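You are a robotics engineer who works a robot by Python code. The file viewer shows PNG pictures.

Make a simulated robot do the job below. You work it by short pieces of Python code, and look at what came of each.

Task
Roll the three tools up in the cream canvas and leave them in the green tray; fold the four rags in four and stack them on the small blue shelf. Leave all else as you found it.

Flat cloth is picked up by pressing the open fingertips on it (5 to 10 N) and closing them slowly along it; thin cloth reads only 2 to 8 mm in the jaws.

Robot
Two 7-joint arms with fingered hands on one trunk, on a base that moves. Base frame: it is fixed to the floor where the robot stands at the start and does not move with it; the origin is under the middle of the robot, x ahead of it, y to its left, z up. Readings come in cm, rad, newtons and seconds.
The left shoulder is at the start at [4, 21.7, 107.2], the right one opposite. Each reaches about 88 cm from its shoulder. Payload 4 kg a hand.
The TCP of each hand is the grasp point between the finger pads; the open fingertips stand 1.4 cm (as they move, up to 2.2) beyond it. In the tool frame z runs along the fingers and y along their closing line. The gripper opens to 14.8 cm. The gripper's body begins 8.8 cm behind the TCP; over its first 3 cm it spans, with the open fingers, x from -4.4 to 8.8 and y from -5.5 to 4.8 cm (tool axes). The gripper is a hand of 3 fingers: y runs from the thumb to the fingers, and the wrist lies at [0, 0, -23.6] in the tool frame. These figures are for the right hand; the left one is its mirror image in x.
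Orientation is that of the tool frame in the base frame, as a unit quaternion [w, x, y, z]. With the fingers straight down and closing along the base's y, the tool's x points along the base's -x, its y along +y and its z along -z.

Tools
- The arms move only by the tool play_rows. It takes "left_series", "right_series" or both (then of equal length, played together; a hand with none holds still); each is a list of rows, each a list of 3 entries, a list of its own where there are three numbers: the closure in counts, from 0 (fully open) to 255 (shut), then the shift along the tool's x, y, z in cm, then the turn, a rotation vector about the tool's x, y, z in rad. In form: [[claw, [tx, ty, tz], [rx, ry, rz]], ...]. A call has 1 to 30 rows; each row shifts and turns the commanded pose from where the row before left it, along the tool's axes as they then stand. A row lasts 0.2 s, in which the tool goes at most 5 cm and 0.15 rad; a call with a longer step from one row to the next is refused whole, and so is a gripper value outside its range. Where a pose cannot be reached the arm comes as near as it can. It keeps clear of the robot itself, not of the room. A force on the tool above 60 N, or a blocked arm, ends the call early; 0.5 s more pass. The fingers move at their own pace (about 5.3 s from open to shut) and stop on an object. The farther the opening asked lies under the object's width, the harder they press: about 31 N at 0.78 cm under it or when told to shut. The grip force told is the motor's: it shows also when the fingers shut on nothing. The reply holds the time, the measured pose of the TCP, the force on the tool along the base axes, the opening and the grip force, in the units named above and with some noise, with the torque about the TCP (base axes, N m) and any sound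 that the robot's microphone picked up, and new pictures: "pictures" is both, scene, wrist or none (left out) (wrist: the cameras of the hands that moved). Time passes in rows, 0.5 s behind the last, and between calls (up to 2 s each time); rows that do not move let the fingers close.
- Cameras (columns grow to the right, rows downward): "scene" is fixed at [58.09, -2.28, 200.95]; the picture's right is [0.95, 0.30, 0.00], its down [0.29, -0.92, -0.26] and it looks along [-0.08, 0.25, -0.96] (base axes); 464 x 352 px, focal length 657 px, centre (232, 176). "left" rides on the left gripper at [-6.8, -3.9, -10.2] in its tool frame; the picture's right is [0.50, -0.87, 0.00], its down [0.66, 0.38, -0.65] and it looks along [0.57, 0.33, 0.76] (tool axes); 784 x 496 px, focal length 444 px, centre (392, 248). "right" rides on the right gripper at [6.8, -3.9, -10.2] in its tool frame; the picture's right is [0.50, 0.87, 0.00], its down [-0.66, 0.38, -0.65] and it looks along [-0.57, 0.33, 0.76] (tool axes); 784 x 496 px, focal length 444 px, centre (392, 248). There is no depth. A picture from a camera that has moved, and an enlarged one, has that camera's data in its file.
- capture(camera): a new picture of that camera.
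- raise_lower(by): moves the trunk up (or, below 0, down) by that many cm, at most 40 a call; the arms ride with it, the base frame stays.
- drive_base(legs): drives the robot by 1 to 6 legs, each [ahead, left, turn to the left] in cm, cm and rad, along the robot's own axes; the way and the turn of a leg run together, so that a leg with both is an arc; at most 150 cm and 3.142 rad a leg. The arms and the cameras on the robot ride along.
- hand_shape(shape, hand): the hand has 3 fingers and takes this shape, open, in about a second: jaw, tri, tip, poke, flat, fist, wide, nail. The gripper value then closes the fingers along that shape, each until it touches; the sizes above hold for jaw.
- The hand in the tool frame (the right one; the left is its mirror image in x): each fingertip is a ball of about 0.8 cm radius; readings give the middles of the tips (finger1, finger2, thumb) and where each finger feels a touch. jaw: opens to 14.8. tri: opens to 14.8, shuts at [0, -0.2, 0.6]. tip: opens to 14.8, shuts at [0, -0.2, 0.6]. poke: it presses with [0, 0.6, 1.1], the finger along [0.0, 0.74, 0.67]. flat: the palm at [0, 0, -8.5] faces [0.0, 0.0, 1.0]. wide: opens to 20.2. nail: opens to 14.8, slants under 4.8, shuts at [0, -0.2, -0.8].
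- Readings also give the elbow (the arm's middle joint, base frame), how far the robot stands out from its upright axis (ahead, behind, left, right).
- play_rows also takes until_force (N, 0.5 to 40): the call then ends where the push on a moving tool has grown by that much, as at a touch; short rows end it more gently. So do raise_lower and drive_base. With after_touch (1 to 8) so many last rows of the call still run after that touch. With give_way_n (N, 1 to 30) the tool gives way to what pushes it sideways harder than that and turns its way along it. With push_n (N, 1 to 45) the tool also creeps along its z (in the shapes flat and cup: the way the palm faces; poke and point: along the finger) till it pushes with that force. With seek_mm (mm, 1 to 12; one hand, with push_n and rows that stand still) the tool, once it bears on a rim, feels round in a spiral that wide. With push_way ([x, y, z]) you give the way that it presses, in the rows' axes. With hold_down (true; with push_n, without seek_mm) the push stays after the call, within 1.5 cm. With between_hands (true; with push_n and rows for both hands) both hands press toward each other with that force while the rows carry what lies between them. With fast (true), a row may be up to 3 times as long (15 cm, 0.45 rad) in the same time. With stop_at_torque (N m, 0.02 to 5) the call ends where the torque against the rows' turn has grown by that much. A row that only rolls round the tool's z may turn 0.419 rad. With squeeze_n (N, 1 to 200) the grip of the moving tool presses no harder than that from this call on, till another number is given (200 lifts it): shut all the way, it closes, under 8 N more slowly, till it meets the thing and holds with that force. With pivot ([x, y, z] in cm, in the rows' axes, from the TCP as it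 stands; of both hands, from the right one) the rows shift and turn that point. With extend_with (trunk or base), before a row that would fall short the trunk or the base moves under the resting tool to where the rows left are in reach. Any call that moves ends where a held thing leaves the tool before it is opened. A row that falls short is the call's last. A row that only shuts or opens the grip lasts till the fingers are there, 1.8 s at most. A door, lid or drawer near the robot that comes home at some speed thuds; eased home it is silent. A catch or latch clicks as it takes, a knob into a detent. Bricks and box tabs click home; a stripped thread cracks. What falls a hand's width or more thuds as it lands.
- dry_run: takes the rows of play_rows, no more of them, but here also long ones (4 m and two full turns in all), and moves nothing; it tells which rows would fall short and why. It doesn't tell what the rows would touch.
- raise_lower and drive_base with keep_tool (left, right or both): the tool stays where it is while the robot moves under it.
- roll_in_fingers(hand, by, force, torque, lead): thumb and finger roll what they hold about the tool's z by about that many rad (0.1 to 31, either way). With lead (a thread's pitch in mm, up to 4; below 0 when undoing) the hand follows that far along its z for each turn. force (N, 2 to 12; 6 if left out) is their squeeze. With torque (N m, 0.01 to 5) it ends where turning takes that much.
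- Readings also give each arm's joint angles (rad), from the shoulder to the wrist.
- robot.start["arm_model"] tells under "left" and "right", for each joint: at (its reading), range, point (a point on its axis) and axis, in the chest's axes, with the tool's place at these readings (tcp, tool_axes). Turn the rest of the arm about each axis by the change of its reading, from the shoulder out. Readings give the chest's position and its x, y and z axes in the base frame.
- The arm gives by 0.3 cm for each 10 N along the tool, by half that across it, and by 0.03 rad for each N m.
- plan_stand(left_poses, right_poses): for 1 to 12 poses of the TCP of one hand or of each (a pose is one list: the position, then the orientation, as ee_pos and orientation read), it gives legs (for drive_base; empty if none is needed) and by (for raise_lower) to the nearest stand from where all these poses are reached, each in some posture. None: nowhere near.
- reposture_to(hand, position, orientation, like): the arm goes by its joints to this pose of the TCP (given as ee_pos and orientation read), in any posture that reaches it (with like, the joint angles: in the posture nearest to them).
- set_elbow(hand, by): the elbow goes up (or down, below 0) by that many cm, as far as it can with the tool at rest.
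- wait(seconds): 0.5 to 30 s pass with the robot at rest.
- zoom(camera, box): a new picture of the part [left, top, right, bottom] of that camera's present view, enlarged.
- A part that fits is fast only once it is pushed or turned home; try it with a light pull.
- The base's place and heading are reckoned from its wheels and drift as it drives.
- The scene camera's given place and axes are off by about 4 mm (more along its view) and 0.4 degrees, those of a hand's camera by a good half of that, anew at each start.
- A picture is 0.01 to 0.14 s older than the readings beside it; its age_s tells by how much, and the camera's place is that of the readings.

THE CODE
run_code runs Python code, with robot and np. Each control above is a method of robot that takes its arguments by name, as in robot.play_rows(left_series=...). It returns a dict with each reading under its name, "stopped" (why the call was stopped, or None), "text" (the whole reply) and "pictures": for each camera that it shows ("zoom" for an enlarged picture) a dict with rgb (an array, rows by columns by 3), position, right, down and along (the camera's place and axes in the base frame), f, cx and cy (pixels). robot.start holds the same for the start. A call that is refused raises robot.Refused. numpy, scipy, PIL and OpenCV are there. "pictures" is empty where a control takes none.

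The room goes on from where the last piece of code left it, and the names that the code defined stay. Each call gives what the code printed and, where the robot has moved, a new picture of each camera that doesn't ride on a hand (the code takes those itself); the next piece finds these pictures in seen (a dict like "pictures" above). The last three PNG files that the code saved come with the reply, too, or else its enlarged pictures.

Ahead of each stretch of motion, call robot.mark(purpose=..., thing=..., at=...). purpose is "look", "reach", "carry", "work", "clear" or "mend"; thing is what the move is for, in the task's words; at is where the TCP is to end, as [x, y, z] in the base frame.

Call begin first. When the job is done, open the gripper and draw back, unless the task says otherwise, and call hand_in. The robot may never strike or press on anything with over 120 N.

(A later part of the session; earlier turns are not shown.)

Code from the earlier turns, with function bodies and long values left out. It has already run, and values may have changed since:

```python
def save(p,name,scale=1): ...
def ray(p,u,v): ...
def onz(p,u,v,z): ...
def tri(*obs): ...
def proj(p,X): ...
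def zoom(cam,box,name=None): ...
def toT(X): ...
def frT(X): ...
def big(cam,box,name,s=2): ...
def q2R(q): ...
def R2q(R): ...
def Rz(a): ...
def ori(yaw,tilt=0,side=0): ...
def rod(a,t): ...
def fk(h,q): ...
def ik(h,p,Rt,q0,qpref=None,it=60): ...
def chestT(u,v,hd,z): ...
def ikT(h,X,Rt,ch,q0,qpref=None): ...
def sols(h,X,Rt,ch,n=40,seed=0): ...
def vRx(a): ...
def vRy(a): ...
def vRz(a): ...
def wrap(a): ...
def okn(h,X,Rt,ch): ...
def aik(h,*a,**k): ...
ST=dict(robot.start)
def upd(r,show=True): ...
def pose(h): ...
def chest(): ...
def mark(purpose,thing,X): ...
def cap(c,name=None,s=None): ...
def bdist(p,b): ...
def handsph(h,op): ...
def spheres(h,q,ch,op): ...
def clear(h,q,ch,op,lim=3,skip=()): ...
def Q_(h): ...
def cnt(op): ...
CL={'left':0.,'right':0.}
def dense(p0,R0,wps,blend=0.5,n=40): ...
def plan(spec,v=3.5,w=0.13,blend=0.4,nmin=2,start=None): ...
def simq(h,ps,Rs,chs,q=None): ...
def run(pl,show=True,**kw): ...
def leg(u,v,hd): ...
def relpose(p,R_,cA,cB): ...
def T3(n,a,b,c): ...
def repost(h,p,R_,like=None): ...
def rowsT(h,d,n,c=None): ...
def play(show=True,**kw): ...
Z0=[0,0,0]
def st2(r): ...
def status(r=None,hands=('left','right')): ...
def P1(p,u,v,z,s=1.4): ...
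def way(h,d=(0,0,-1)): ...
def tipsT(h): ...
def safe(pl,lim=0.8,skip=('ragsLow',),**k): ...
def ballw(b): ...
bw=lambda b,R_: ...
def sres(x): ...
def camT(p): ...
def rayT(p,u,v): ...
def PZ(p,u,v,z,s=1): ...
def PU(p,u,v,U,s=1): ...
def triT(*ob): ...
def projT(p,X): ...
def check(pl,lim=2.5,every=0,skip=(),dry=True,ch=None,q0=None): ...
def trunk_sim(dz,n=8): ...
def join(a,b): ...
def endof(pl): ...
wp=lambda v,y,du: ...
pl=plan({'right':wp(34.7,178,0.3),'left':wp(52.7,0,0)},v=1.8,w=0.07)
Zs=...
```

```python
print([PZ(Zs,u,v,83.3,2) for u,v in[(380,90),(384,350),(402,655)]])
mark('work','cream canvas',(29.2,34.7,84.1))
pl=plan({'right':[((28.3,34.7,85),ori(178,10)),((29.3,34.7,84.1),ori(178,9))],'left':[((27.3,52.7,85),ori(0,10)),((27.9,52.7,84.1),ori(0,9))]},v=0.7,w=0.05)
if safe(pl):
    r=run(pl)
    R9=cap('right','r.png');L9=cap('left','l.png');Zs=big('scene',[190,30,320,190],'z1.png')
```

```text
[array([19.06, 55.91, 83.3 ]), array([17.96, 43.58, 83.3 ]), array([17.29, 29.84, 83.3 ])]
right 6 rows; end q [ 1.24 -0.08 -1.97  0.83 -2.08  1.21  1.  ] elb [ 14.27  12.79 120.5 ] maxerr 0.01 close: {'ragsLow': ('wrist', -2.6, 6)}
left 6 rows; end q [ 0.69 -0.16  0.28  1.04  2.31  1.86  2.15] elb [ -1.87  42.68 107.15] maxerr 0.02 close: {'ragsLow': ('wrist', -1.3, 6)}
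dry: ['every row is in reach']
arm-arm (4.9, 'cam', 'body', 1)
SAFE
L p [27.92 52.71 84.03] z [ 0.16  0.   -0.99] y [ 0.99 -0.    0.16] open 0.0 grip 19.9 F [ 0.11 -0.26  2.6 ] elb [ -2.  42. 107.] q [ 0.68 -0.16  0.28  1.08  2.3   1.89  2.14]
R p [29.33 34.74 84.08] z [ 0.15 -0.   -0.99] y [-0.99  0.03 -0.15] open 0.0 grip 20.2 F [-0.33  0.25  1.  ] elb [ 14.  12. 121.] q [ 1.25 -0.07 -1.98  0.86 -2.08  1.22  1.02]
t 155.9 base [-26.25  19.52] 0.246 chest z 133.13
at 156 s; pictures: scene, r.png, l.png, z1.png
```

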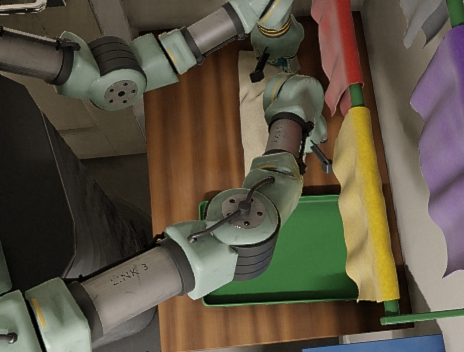

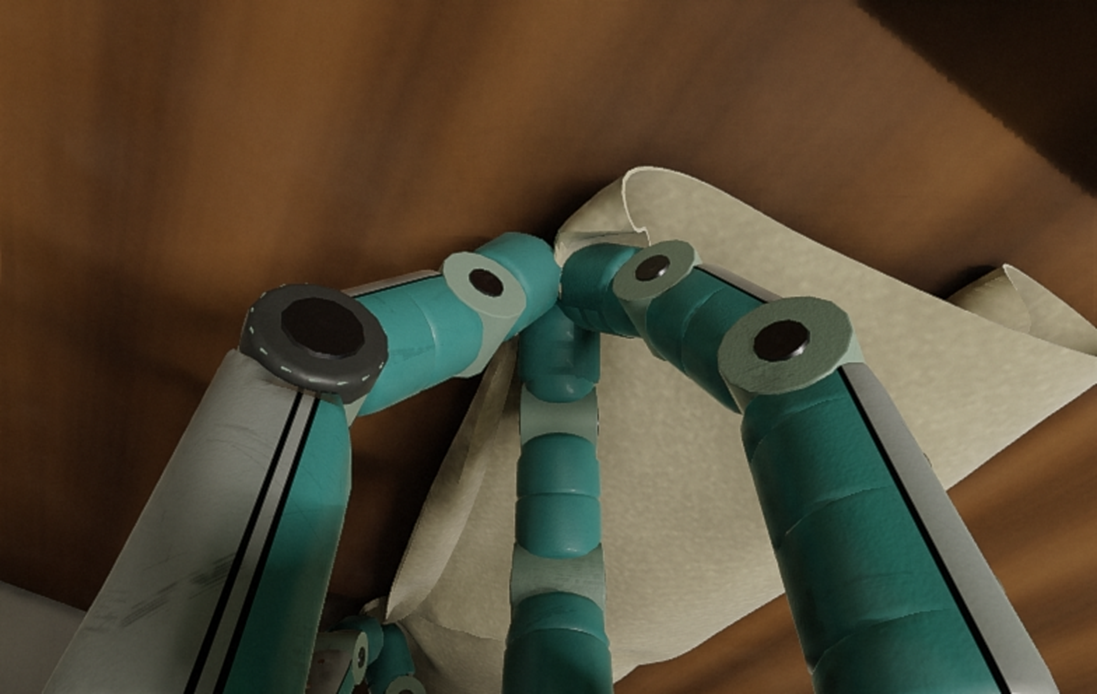

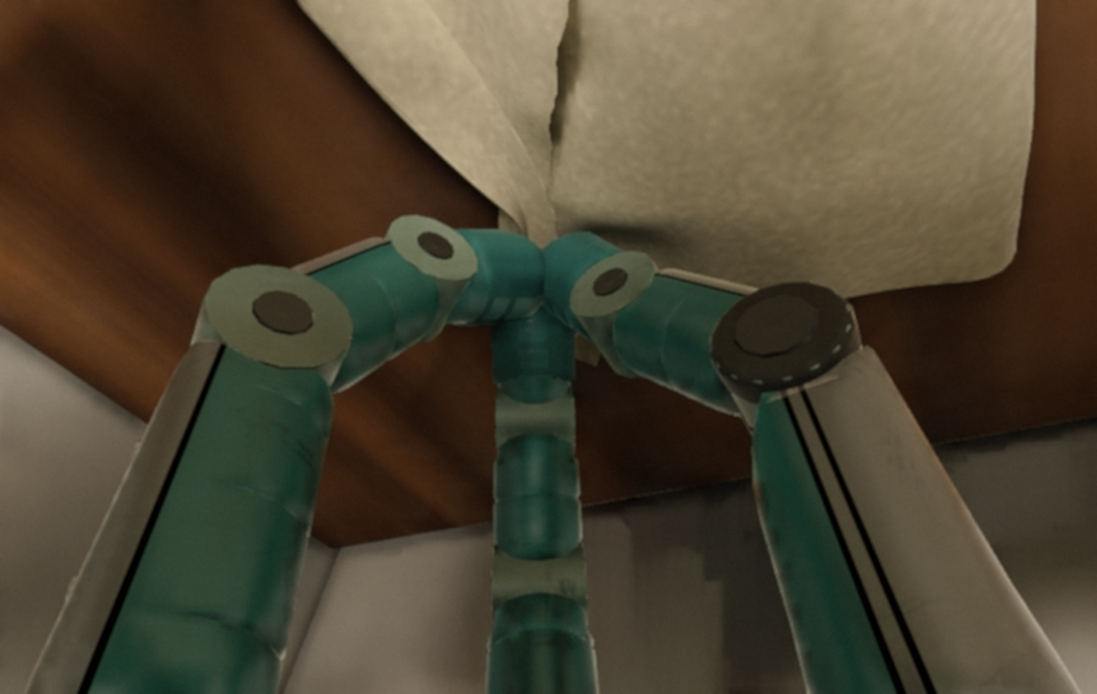

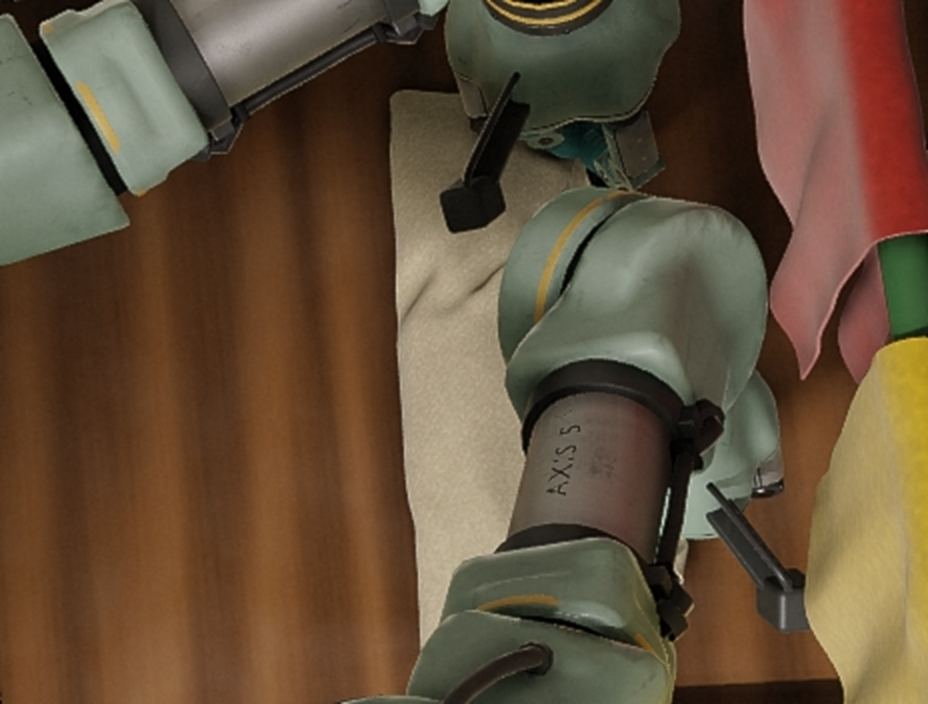

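```python
mark('clear','cream canvas',(26,34.7,89))
pl=plan({'right':[((30,34.7,83.9),ori(178,11),cnt(2.5)),((32,34.7,83.9),ori(178,14))],'left':[((29.4,52.7,84.1),ori(0,10),cnt(2.5)),((31.4,52.7,84.1),ori(0,12))]},v=0.45,w=0.05)
pl=join(pl,plan({'right':[((31.5,34.5,87),ori(178,22)),((25,33,91),ori(178,25))],'left':[((31,52.7,87),ori(0,22)),((23,53,91.5),ori(0,25))]},v=2,w=0.08,start=endof(pl)))
if safe(pl):
    r=run(pl)
    R9=cap('right','r.png');L9=cap('left','l.png');Zs=big('scene',[190,30,320,190],'z1.png')
```

```text
right 17 rows; end q [ 1.46  0.02 -2.14  1.52 -2.52  1.36  1.68] elb [ 17.37   9.68 127.57] maxerr 0.01 close: {'ragsLow': ('wrist', -2.7, 0)}
left 17 rows; end q [ 0.43 -0.17  0.25  1.72  2.35  2.11  1.93] elb [ -9.11  40.24 101.59] maxerr 0.02 close: {'ragsLow': ('wrist', -3.1, 8)}
dry: ['every row is in reach']
arm-arm (4.7, 'cam', 'body', 7)
SAFE
L p [22.95 53.05 91.57] z [ 0.42 -0.   -0.91] y [0.91 0.   0.42] open 0.0 grip 2.7 F [0.73 0.45 1.9 ] elb [-10.  41. 102.] q [ 0.42 -0.15  0.23  1.74  2.35  2.15  1.94]
R p [25.01 33.01 90.99] z [ 0.42 -0.   -0.91] y [-0.91  0.03 -0.42] open 0.0 grip 3.0 F [ 1.25 -0.64  1.3 ] elb [ 17.  10. 128.] q [ 1.47  0.02 -2.15  1.54 -2.52  1.36  1.7 ]
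t 159.9 base [-26.25  19.52] 0.246 chest z 133.22
at 160 s; pictures: scene, r.png, l.png, z1.png
```

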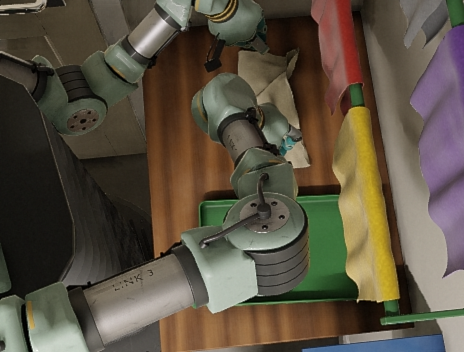

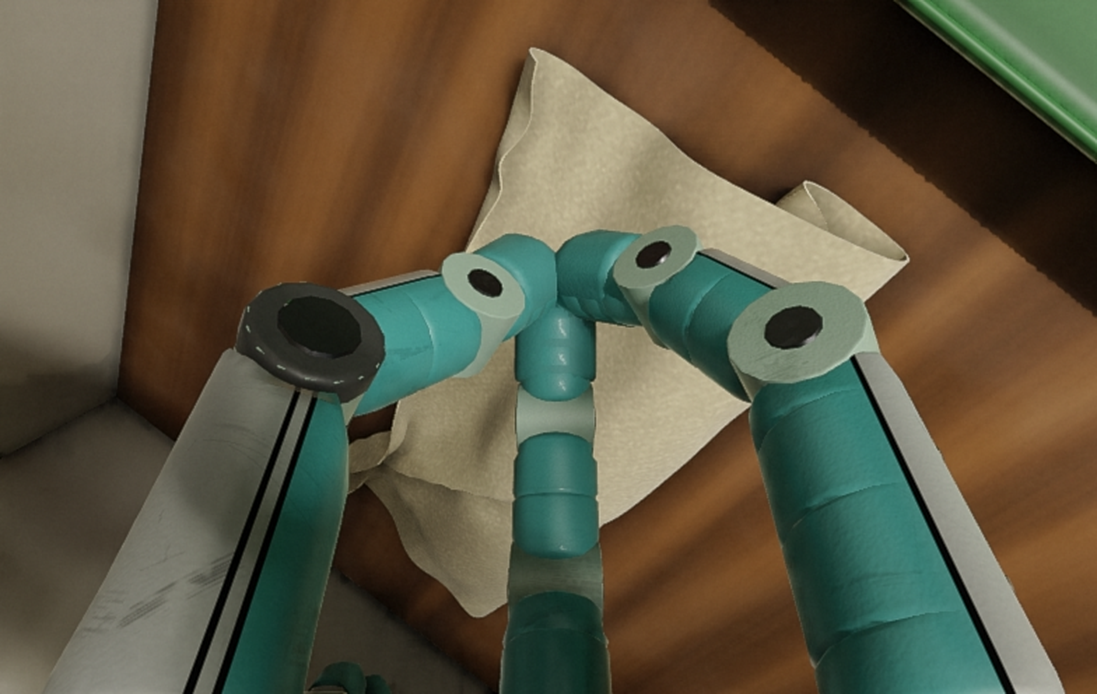

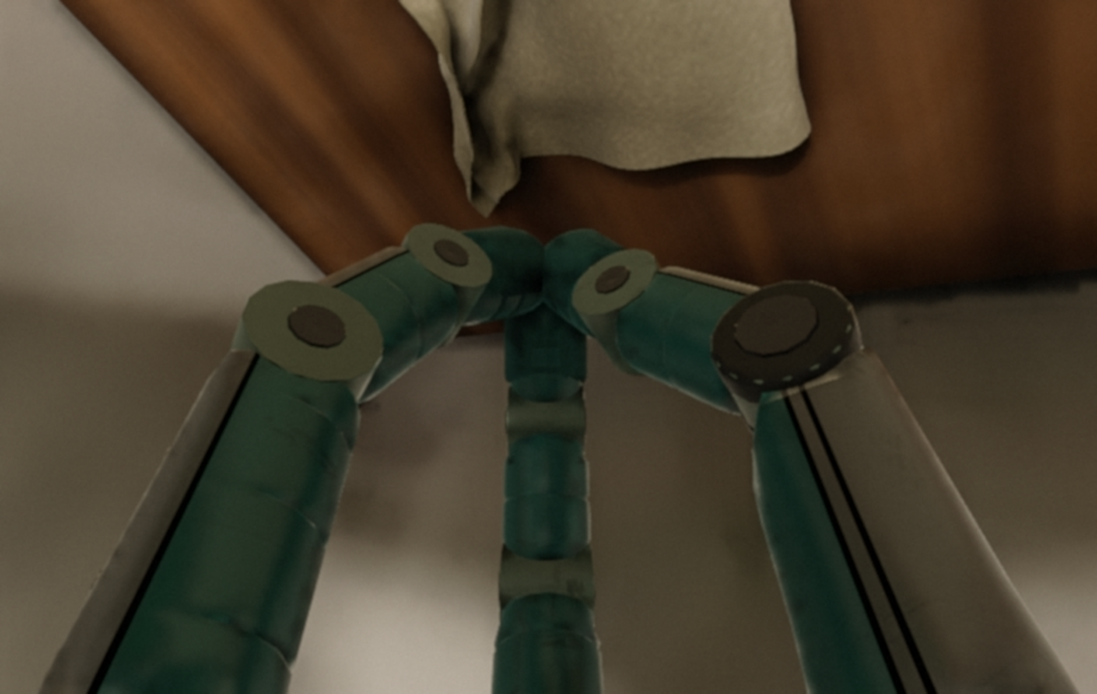

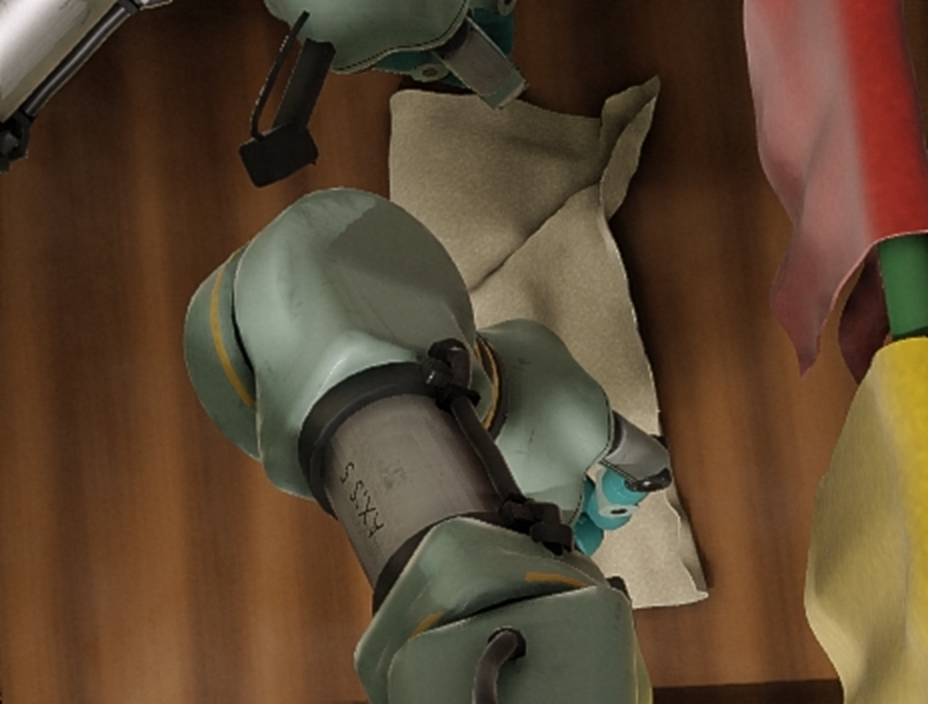

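```python
_plan=plan
def plan(spec,start=None,**k):
    old=dict(CL)
    if start:
        for h,s in start.items():
            if len(s)>2: CL[h]=s[2]
    o=_plan(spec,start={h:s[:2] for h,s in start.items()} if start else None,**k);CL.update(old);return o
def endof(pl): return {h:(pl[h]['ps'][-1],pl[h]['Rs'][-1],pl[h]['cs'][-1]) for h in pl}
for u,v in[(390,95),(390,190),(657,78),(606,200),(655,400),(707,598)]: print(PZ(Zs,u,v,82.8,2))
for u,v in[(908,260),(805,183),(750,408),(605,525),(480,617),(531,48)]: print('R',PZ(R9,u,v,82.8,1.4))
mark('reach','rolled canvas',(21.2,44.2,84))
pl=plan({'right':[((23,38,91),ori(180,14),cnt(9.5)),((21.3,44.2,89.5),ori(181,3,2))],'left':[((13,52.7,92),ori(0,25),cnt(3.4)),((9,52.5,92),ori(0,25))]},v=1.6,w=0.06)
if safe(pl):
    r=run(pl)
    R9=cap('right','r.png');L9=cap('left','l.png')
```

```text
[19.51 55.87 82.8 ]
[19.03 51.28 82.8 ]
[31.49 55.47 82.8 ]
[28.48 49.82 82.8 ]
[29.43 40.27 82.8 ]
[30.48 31.16 82.8 ]
R [18.17 29.73 82.8 ]
R [21.76 29.67 82.8 ]
R [18.16 36.48 82.8 ]
R [18.73 45.12 82.8 ]
R [19.81 56.01 82.8 ]
R [30.62 31.06 82.8 ]
right 11 rows; end q [ 1.32 -0.26 -1.95  0.84 -1.97  1.34  1.  ] elb [ 12.13  18.76 123.6 ] maxerr 0.01 close: {}
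left 11 rows; end q [ 0.1  -0.05  0.21  2.21  2.33  2.44  1.81] elb [-21.1   41.76  97.25] maxerr 0.02 close: {}
dry: ['every row is in reach']
arm-arm (6.0, 'tip', 'fing', 9)
SAFE
L p [ 9.   52.5  91.93] z [ 0.42 -0.   -0.91] y [0.91 0.   0.42] open 3.47 grip 0.1 F [ 1.14 -0.38  1.9 ] elb [-21.  41.  97.] q [ 0.09 -0.06  0.22  2.23  2.32  2.45  1.8 ]
R p [21.27 44.22 89.49] z [ 0.06  0.03 -1.  ] y [-1.   -0.02 -0.06] open 9.52 grip 0.0 F [-0.21 -0.24  0.5 ] elb [ 12.  18. 124.] q [ 1.33 -0.24 -1.95  0.89 -2.    1.34  1.04]
t 162.8 base [-26.25  19.52] 0.246 chest z 133.18
at 163 s; pictures: scene, r.png, l.png
```

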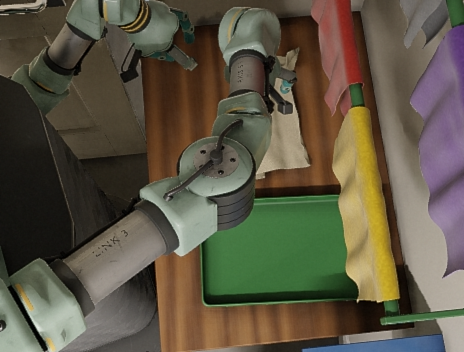

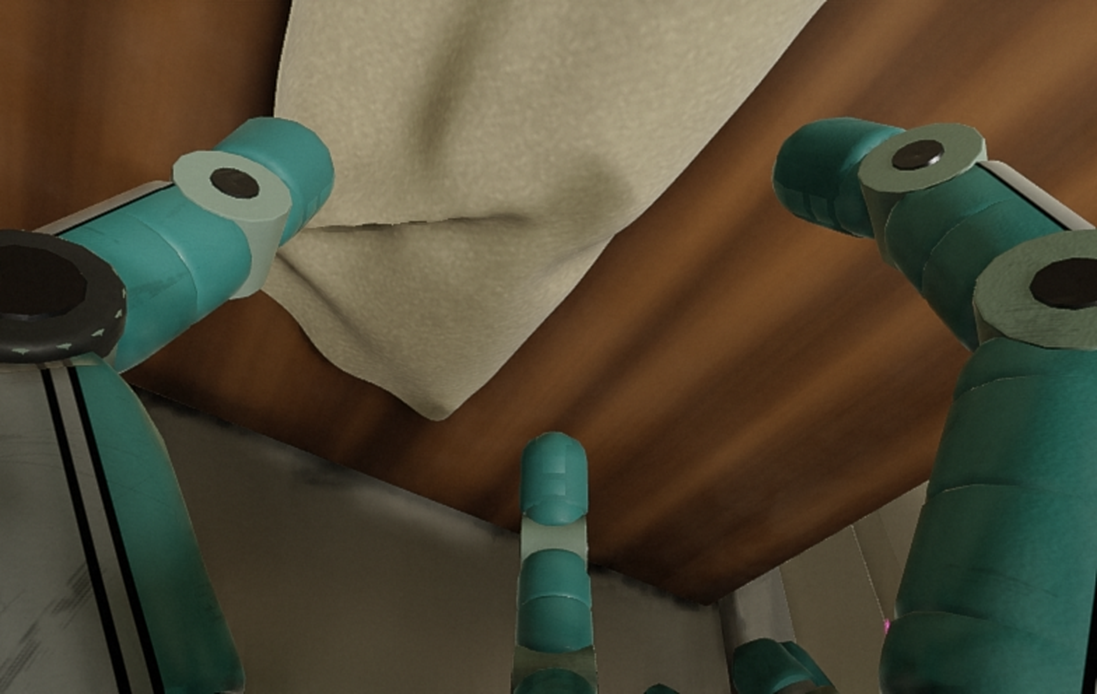

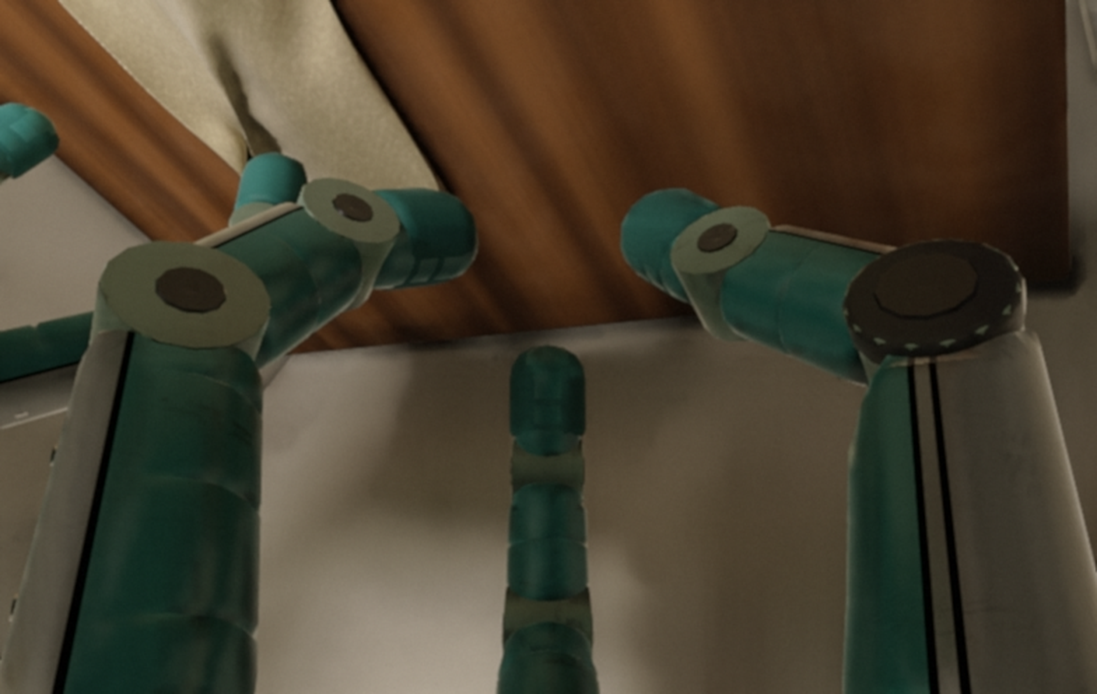

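```python
pl=plan({'right':[((20.15,44.2,86.5),ori(176,0,0)),((20.1,44.2,83.75),ori(176,0,0))]},v=1.2,w=0.05)
if safe(pl):
    r=run(pl,until_force=5,show=False);status(r,['right']);print(tipsT('right'))
    R9=cap('right','r0.png')
    r=play(right_series=rowsT('right',(0.5,0,0),4,255)+[[255,Z0,Z0]]*4,squeeze_n=12,show=False);status(r,['right']);print(tipsT('right'))
    R9=cap('right','r.png');L9=cap('left','l.png')
```

```text
right 6 rows; end q [ 1.15 -0.38 -1.94  0.46 -1.95  1.34  0.85] elb [  7.42  22.09 118.91] maxerr 0.55 close: {'ragsLow': ('wrist', 2.4, 3)}
dry: ['every row is in reach']
arm-arm (5.9, 'tip', 'fing', 3)
SAFE
R p [20.07 44.18 83.81] z [-0. -0. -1.] y [-1.    0.07  0.  ] open 9.52 grip 0.1 F [-0.34  0.47  0.6 ] elb [  8.  21. 119.] q [ 1.18 -0.36 -1.96  0.55 -1.95  1.34  0.91]
t 166.6 base [-26.25  19.52] 0.246 chest z 133.18
[[16.91 39.62 83.23]
 [17.57 49.13 83.2 ]
 [25.67 43.77 83.16]]
  * left_mean force [1.1, 0.07, 1.91]
  * right_mean force [-0.36, 0.03, 1.73]
R p [20.57 44.25 83.82] z [-0.  0. -1.] y [-1.    0.07  0.  ] open 5.7 grip 0.1 F [-1.56  0.66  2.8 ] elb [  8.  22. 119.] q [ 1.17 -0.38 -1.95  0.48 -1.94  1.34  0.86]
t 169.4 base [-26.25  19.52] 0.246 chest z 133.18
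[[18.51 41.48 83.18]
 [19.12 46.83 83.23]
 [24.82 43.95 83.13]]
at 170 s; pictures: scene, r0.png, r.png, l.png
```

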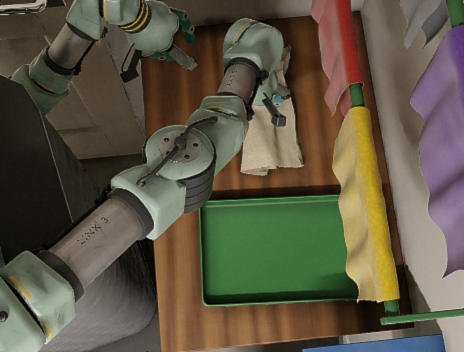

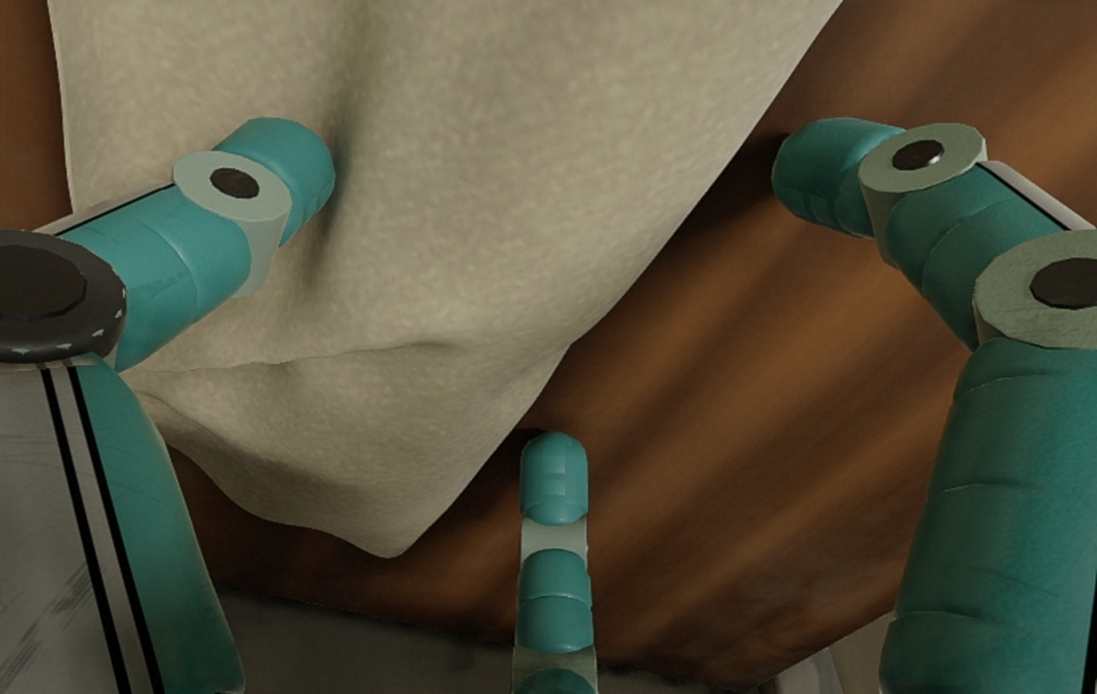

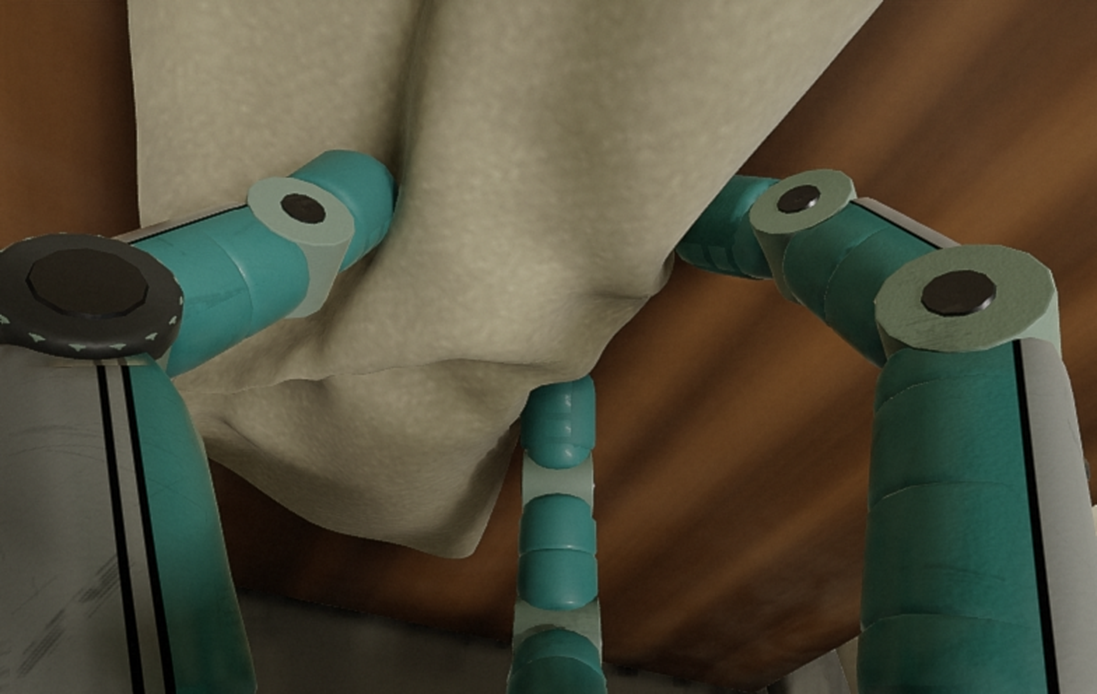

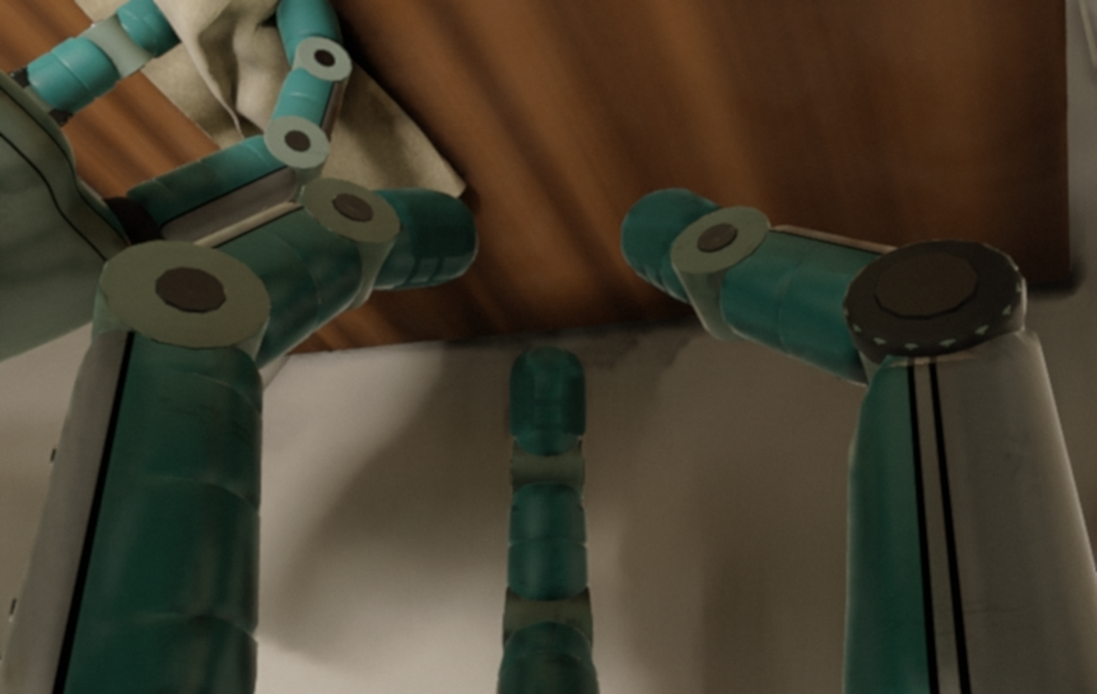

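```python
r=upd(robot.wait(seconds=0.6),False);status(r,['right']);print(tipsT('right'))
R9=cap('right','r.png')
```

```text
* left_mean force [1.09, 0.06, 1.92]
  * right_mean force [-0.41, -0.12, 2.66]
  * right_touch [[1.02, 0.08, 0.62], [-0.48, -0.43, 0.89], [0.05, -4.71, 0.61]]
R p [20.61 44.22 83.82] z [-0. -0. -1.] y [-1.    0.07  0.  ] open 4.62 grip 12.3 F [-0.54  0.01  2.8 ] elb [  8.  22. 119.] q [ 1.17 -0.38 -1.95  0.48 -1.94  1.34  0.86]
t 172.5 base [-26.24  19.52] 0.246 chest z 133.18
[[19.74 43.15 83.21]
 [20.31 44.76 83.21]
 [25.99 43.89 83.22]]
at 172 s; pictures: scene, r.png
```

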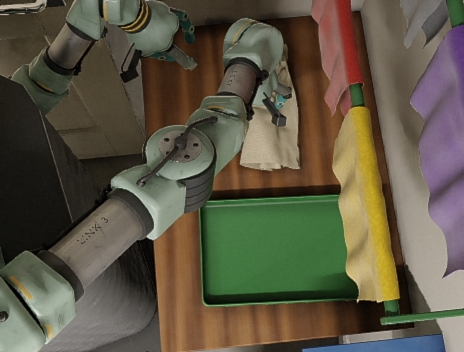

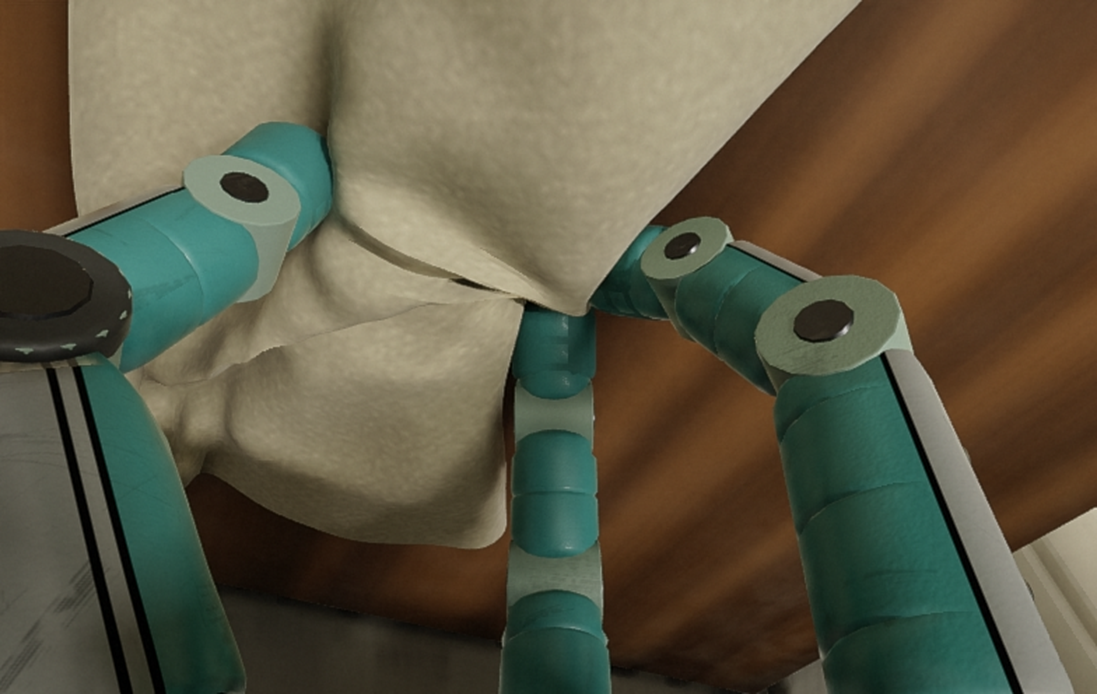

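```python
mark('carry','rolled canvas',(23,15,84.3))
pl=plan({'right':[((20.5,44,87),ori(176)),((20,42,91),ori(172))]},v=1.5,w=0.05)
if safe(pl):
    r=run(pl,show=False);status(r,['right'])
    R9=cap('right','r.png');L9=cap('left','l.png');Zs=big('scene',[190,30,320,190],'z1.png')
```

```text
right 7 rows; end q [ 1.33 -0.18 -1.88  0.97 -2.04  1.45  1.16] elb [ 13.53  16.57 124.15] maxerr 2.59 close: {'ragsLow': ('wrist', 0.9, 0)}
dry: ['every row is in reach']
arm-arm (6.5, 'fing', 'body', 2)
SAFE
  * right_touch [[0.98, 0.1, 0.64], [-0.51, -0.29, 1.35], [0.05, -4.58, 0.61]]
R p [19.96 41.95 91.01] z [-0.01  0.   -1.  ] y [-0.99  0.14  0.01] open 4.62 grip 11.9 F [-0.49  0.64 -0.3 ] elb [ 14.  16. 125.] q [ 1.37 -0.17 -1.93  1.01 -1.97  1.41  1.2 ]
t 175.1 base [-26.24  19.52] 0.246 chest z 133.18
at 175 s; pictures: scene, r.png, l.png, z1.png
```

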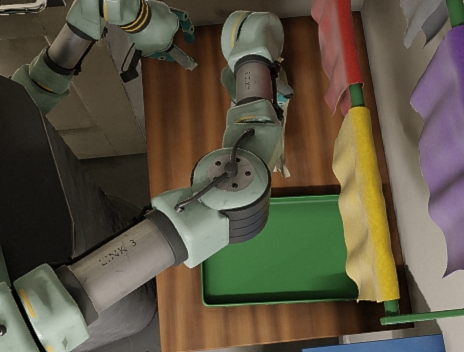

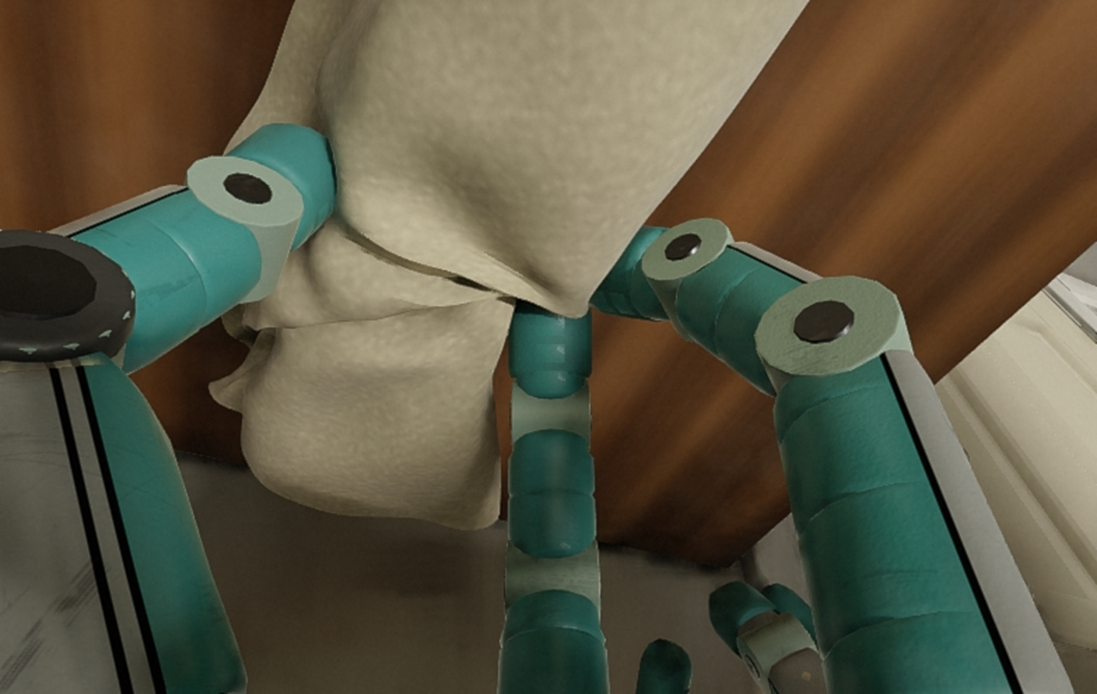

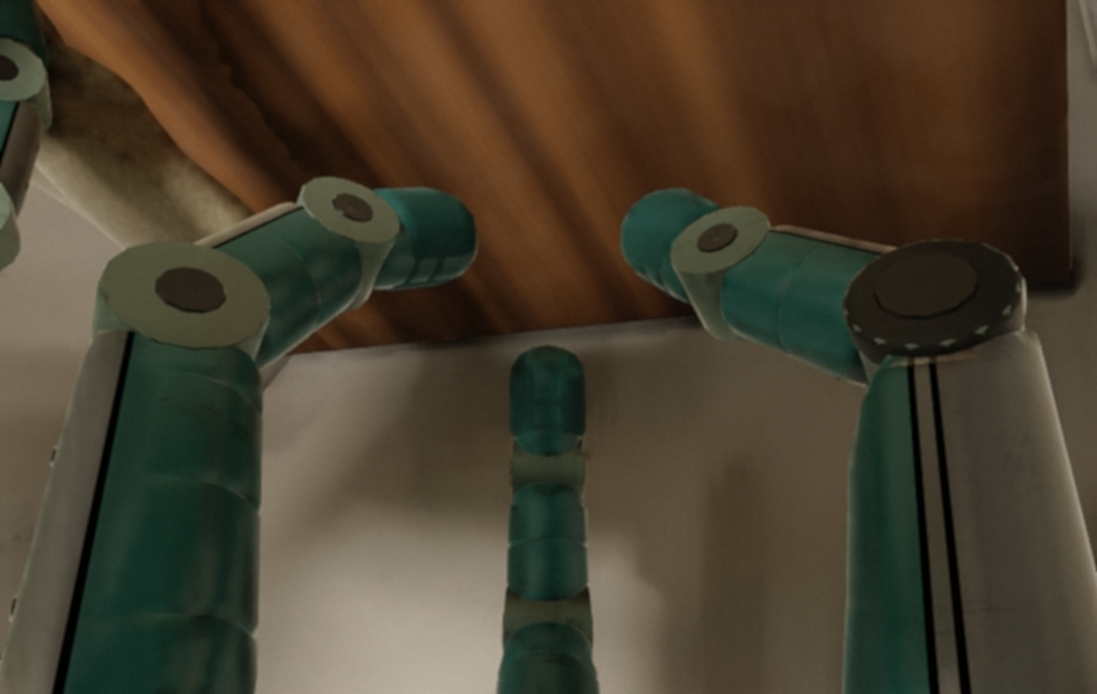

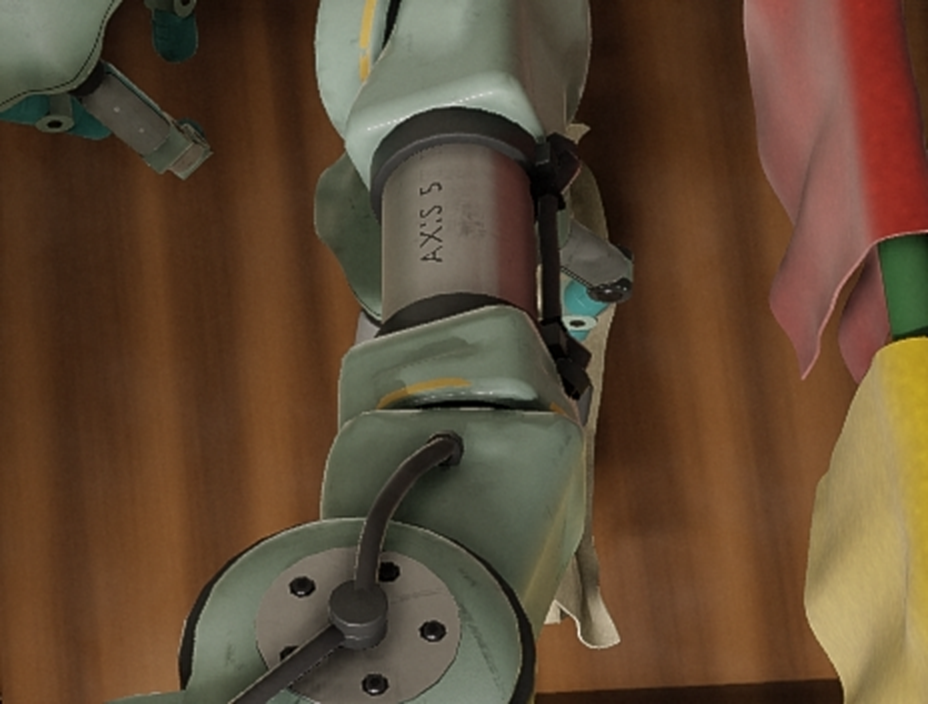

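```python
pl=plan({'right':[((21,37,91),ori(125)),((22.5,34,90),ori(86,0,3)),((23,31.5,87.4),ori(86,0,4)),((23,22.6,87.2),ori(86,0,4))]},v=1.8,w=0.11,blend=0.3)
if safe(pl):
    r=run(pl,show=False);status(r,['right'])
    R9=cap('right','r.png');Zs=big('scene',[180,150,380,310],'z1.png')
```

```text
right 22 rows; end q [ 1.23  0.4  -1.78  1.52 -2.26  1.36  2.7 ] elb [ 16.92  -4.24 121.1 ] maxerr 0.02 close: {'ragsLow': ('wrist', -0.4, 17)}
dry: ['every row is in reach']
arm-arm (8.5, 'fing', 'body', 0)
SAFE
  * right_touch [[0.98, 0.0, 0.69], [-0.45, -0.4, 1.19], [0.03, -4.74, 0.57]]
R p [23.03 22.63 87.16] z [ 0.    0.07 -1.  ] y [0.07 1.   0.07] open 4.5 grip 11.8 F [-0.16  0.39  0.1 ] elb [ 17.  -5. 121.] q [ 1.22  0.41 -1.77  1.54 -2.29  1.38  2.7 ]
t 181.0 base [-26.25  19.52] 0.246 chest z 133.18
at 182 s; pictures: scene, r.png, z1.png
```

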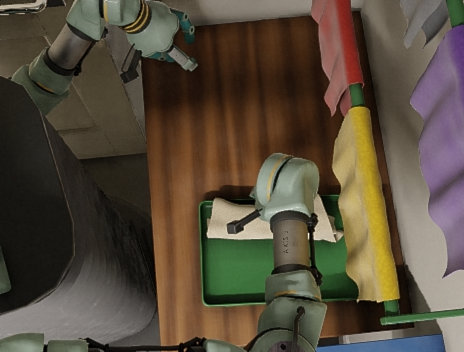

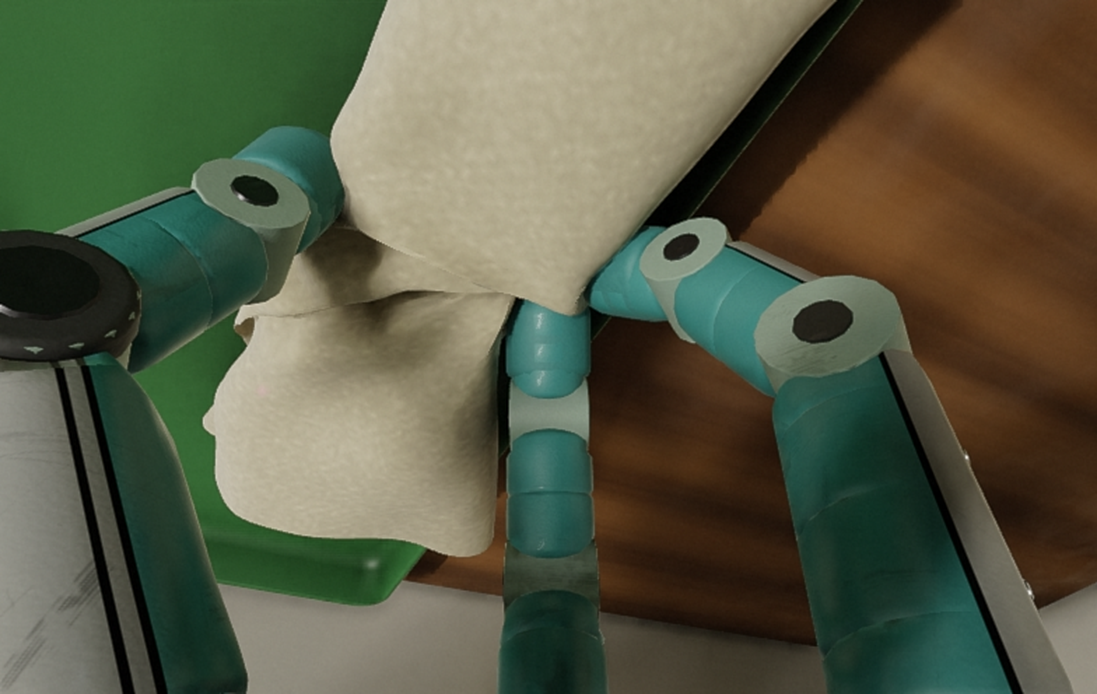

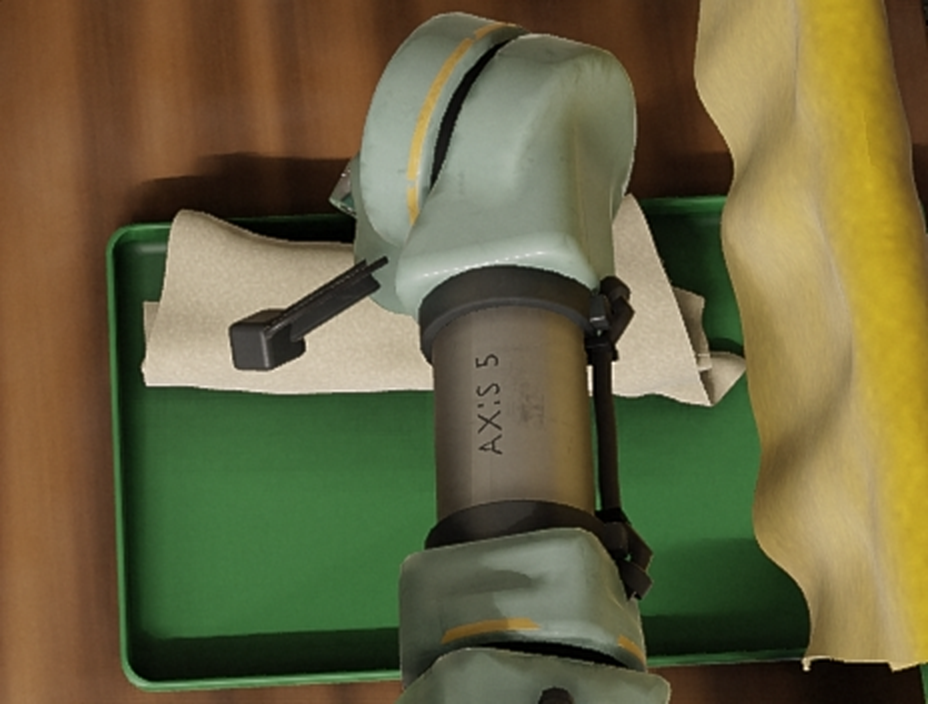

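```python
pl=plan({'right':[((23.7,20.5,86),ori(87,0,3)),((24.5,17.6,84.7),ori(88,0,0))]},v=1.2,w=0.05)
if safe(pl):
    r=run(pl,show=False)
    r=play(right_series=rowsT('right',(0,-0.4,-0.9),4),until_force=3,show=False);status(r,['right'])
    R9=cap('right','r.png');Zs=big('scene',[180,150,380,310],'z1.png')
```

```text
right 6 rows; end q [ 1.21  0.45 -1.81  1.46 -2.27  1.36  2.58] elb [ 16.44  -6.24 120.38] maxerr 0.01 close: {'ragsLow': ('wrist', -1.8, 6)}
dry: ['every row is in reach']
arm-arm (24.5, 'fing', 'body', 0)
SAFE
STOPPED: stopped in row 4 (right hand): the force on the tool changed by as much as was asked; the commanded pose now lies on the row's line, as far along as the tool got
  * right_touch [[1.01, 0.25, 0.63], [-0.47, -0.23, 1.15], [0.03, -4.56, 0.53]]
R p [24.5  17.53 84.6 ] z [ 0. -0. -1.] y [ 0.04  1.   -0.  ] open 4.4 grip 12.3 F [-0.98  2.05  2.5 ] elb [ 16.  -7. 121.] q [ 1.22  0.46 -1.83  1.49 -2.27  1.35  2.61]
t 185.4 base [-26.24  19.52] 0.246 chest z 133.13
at 186 s; pictures: scene, r.png, z1.png
```

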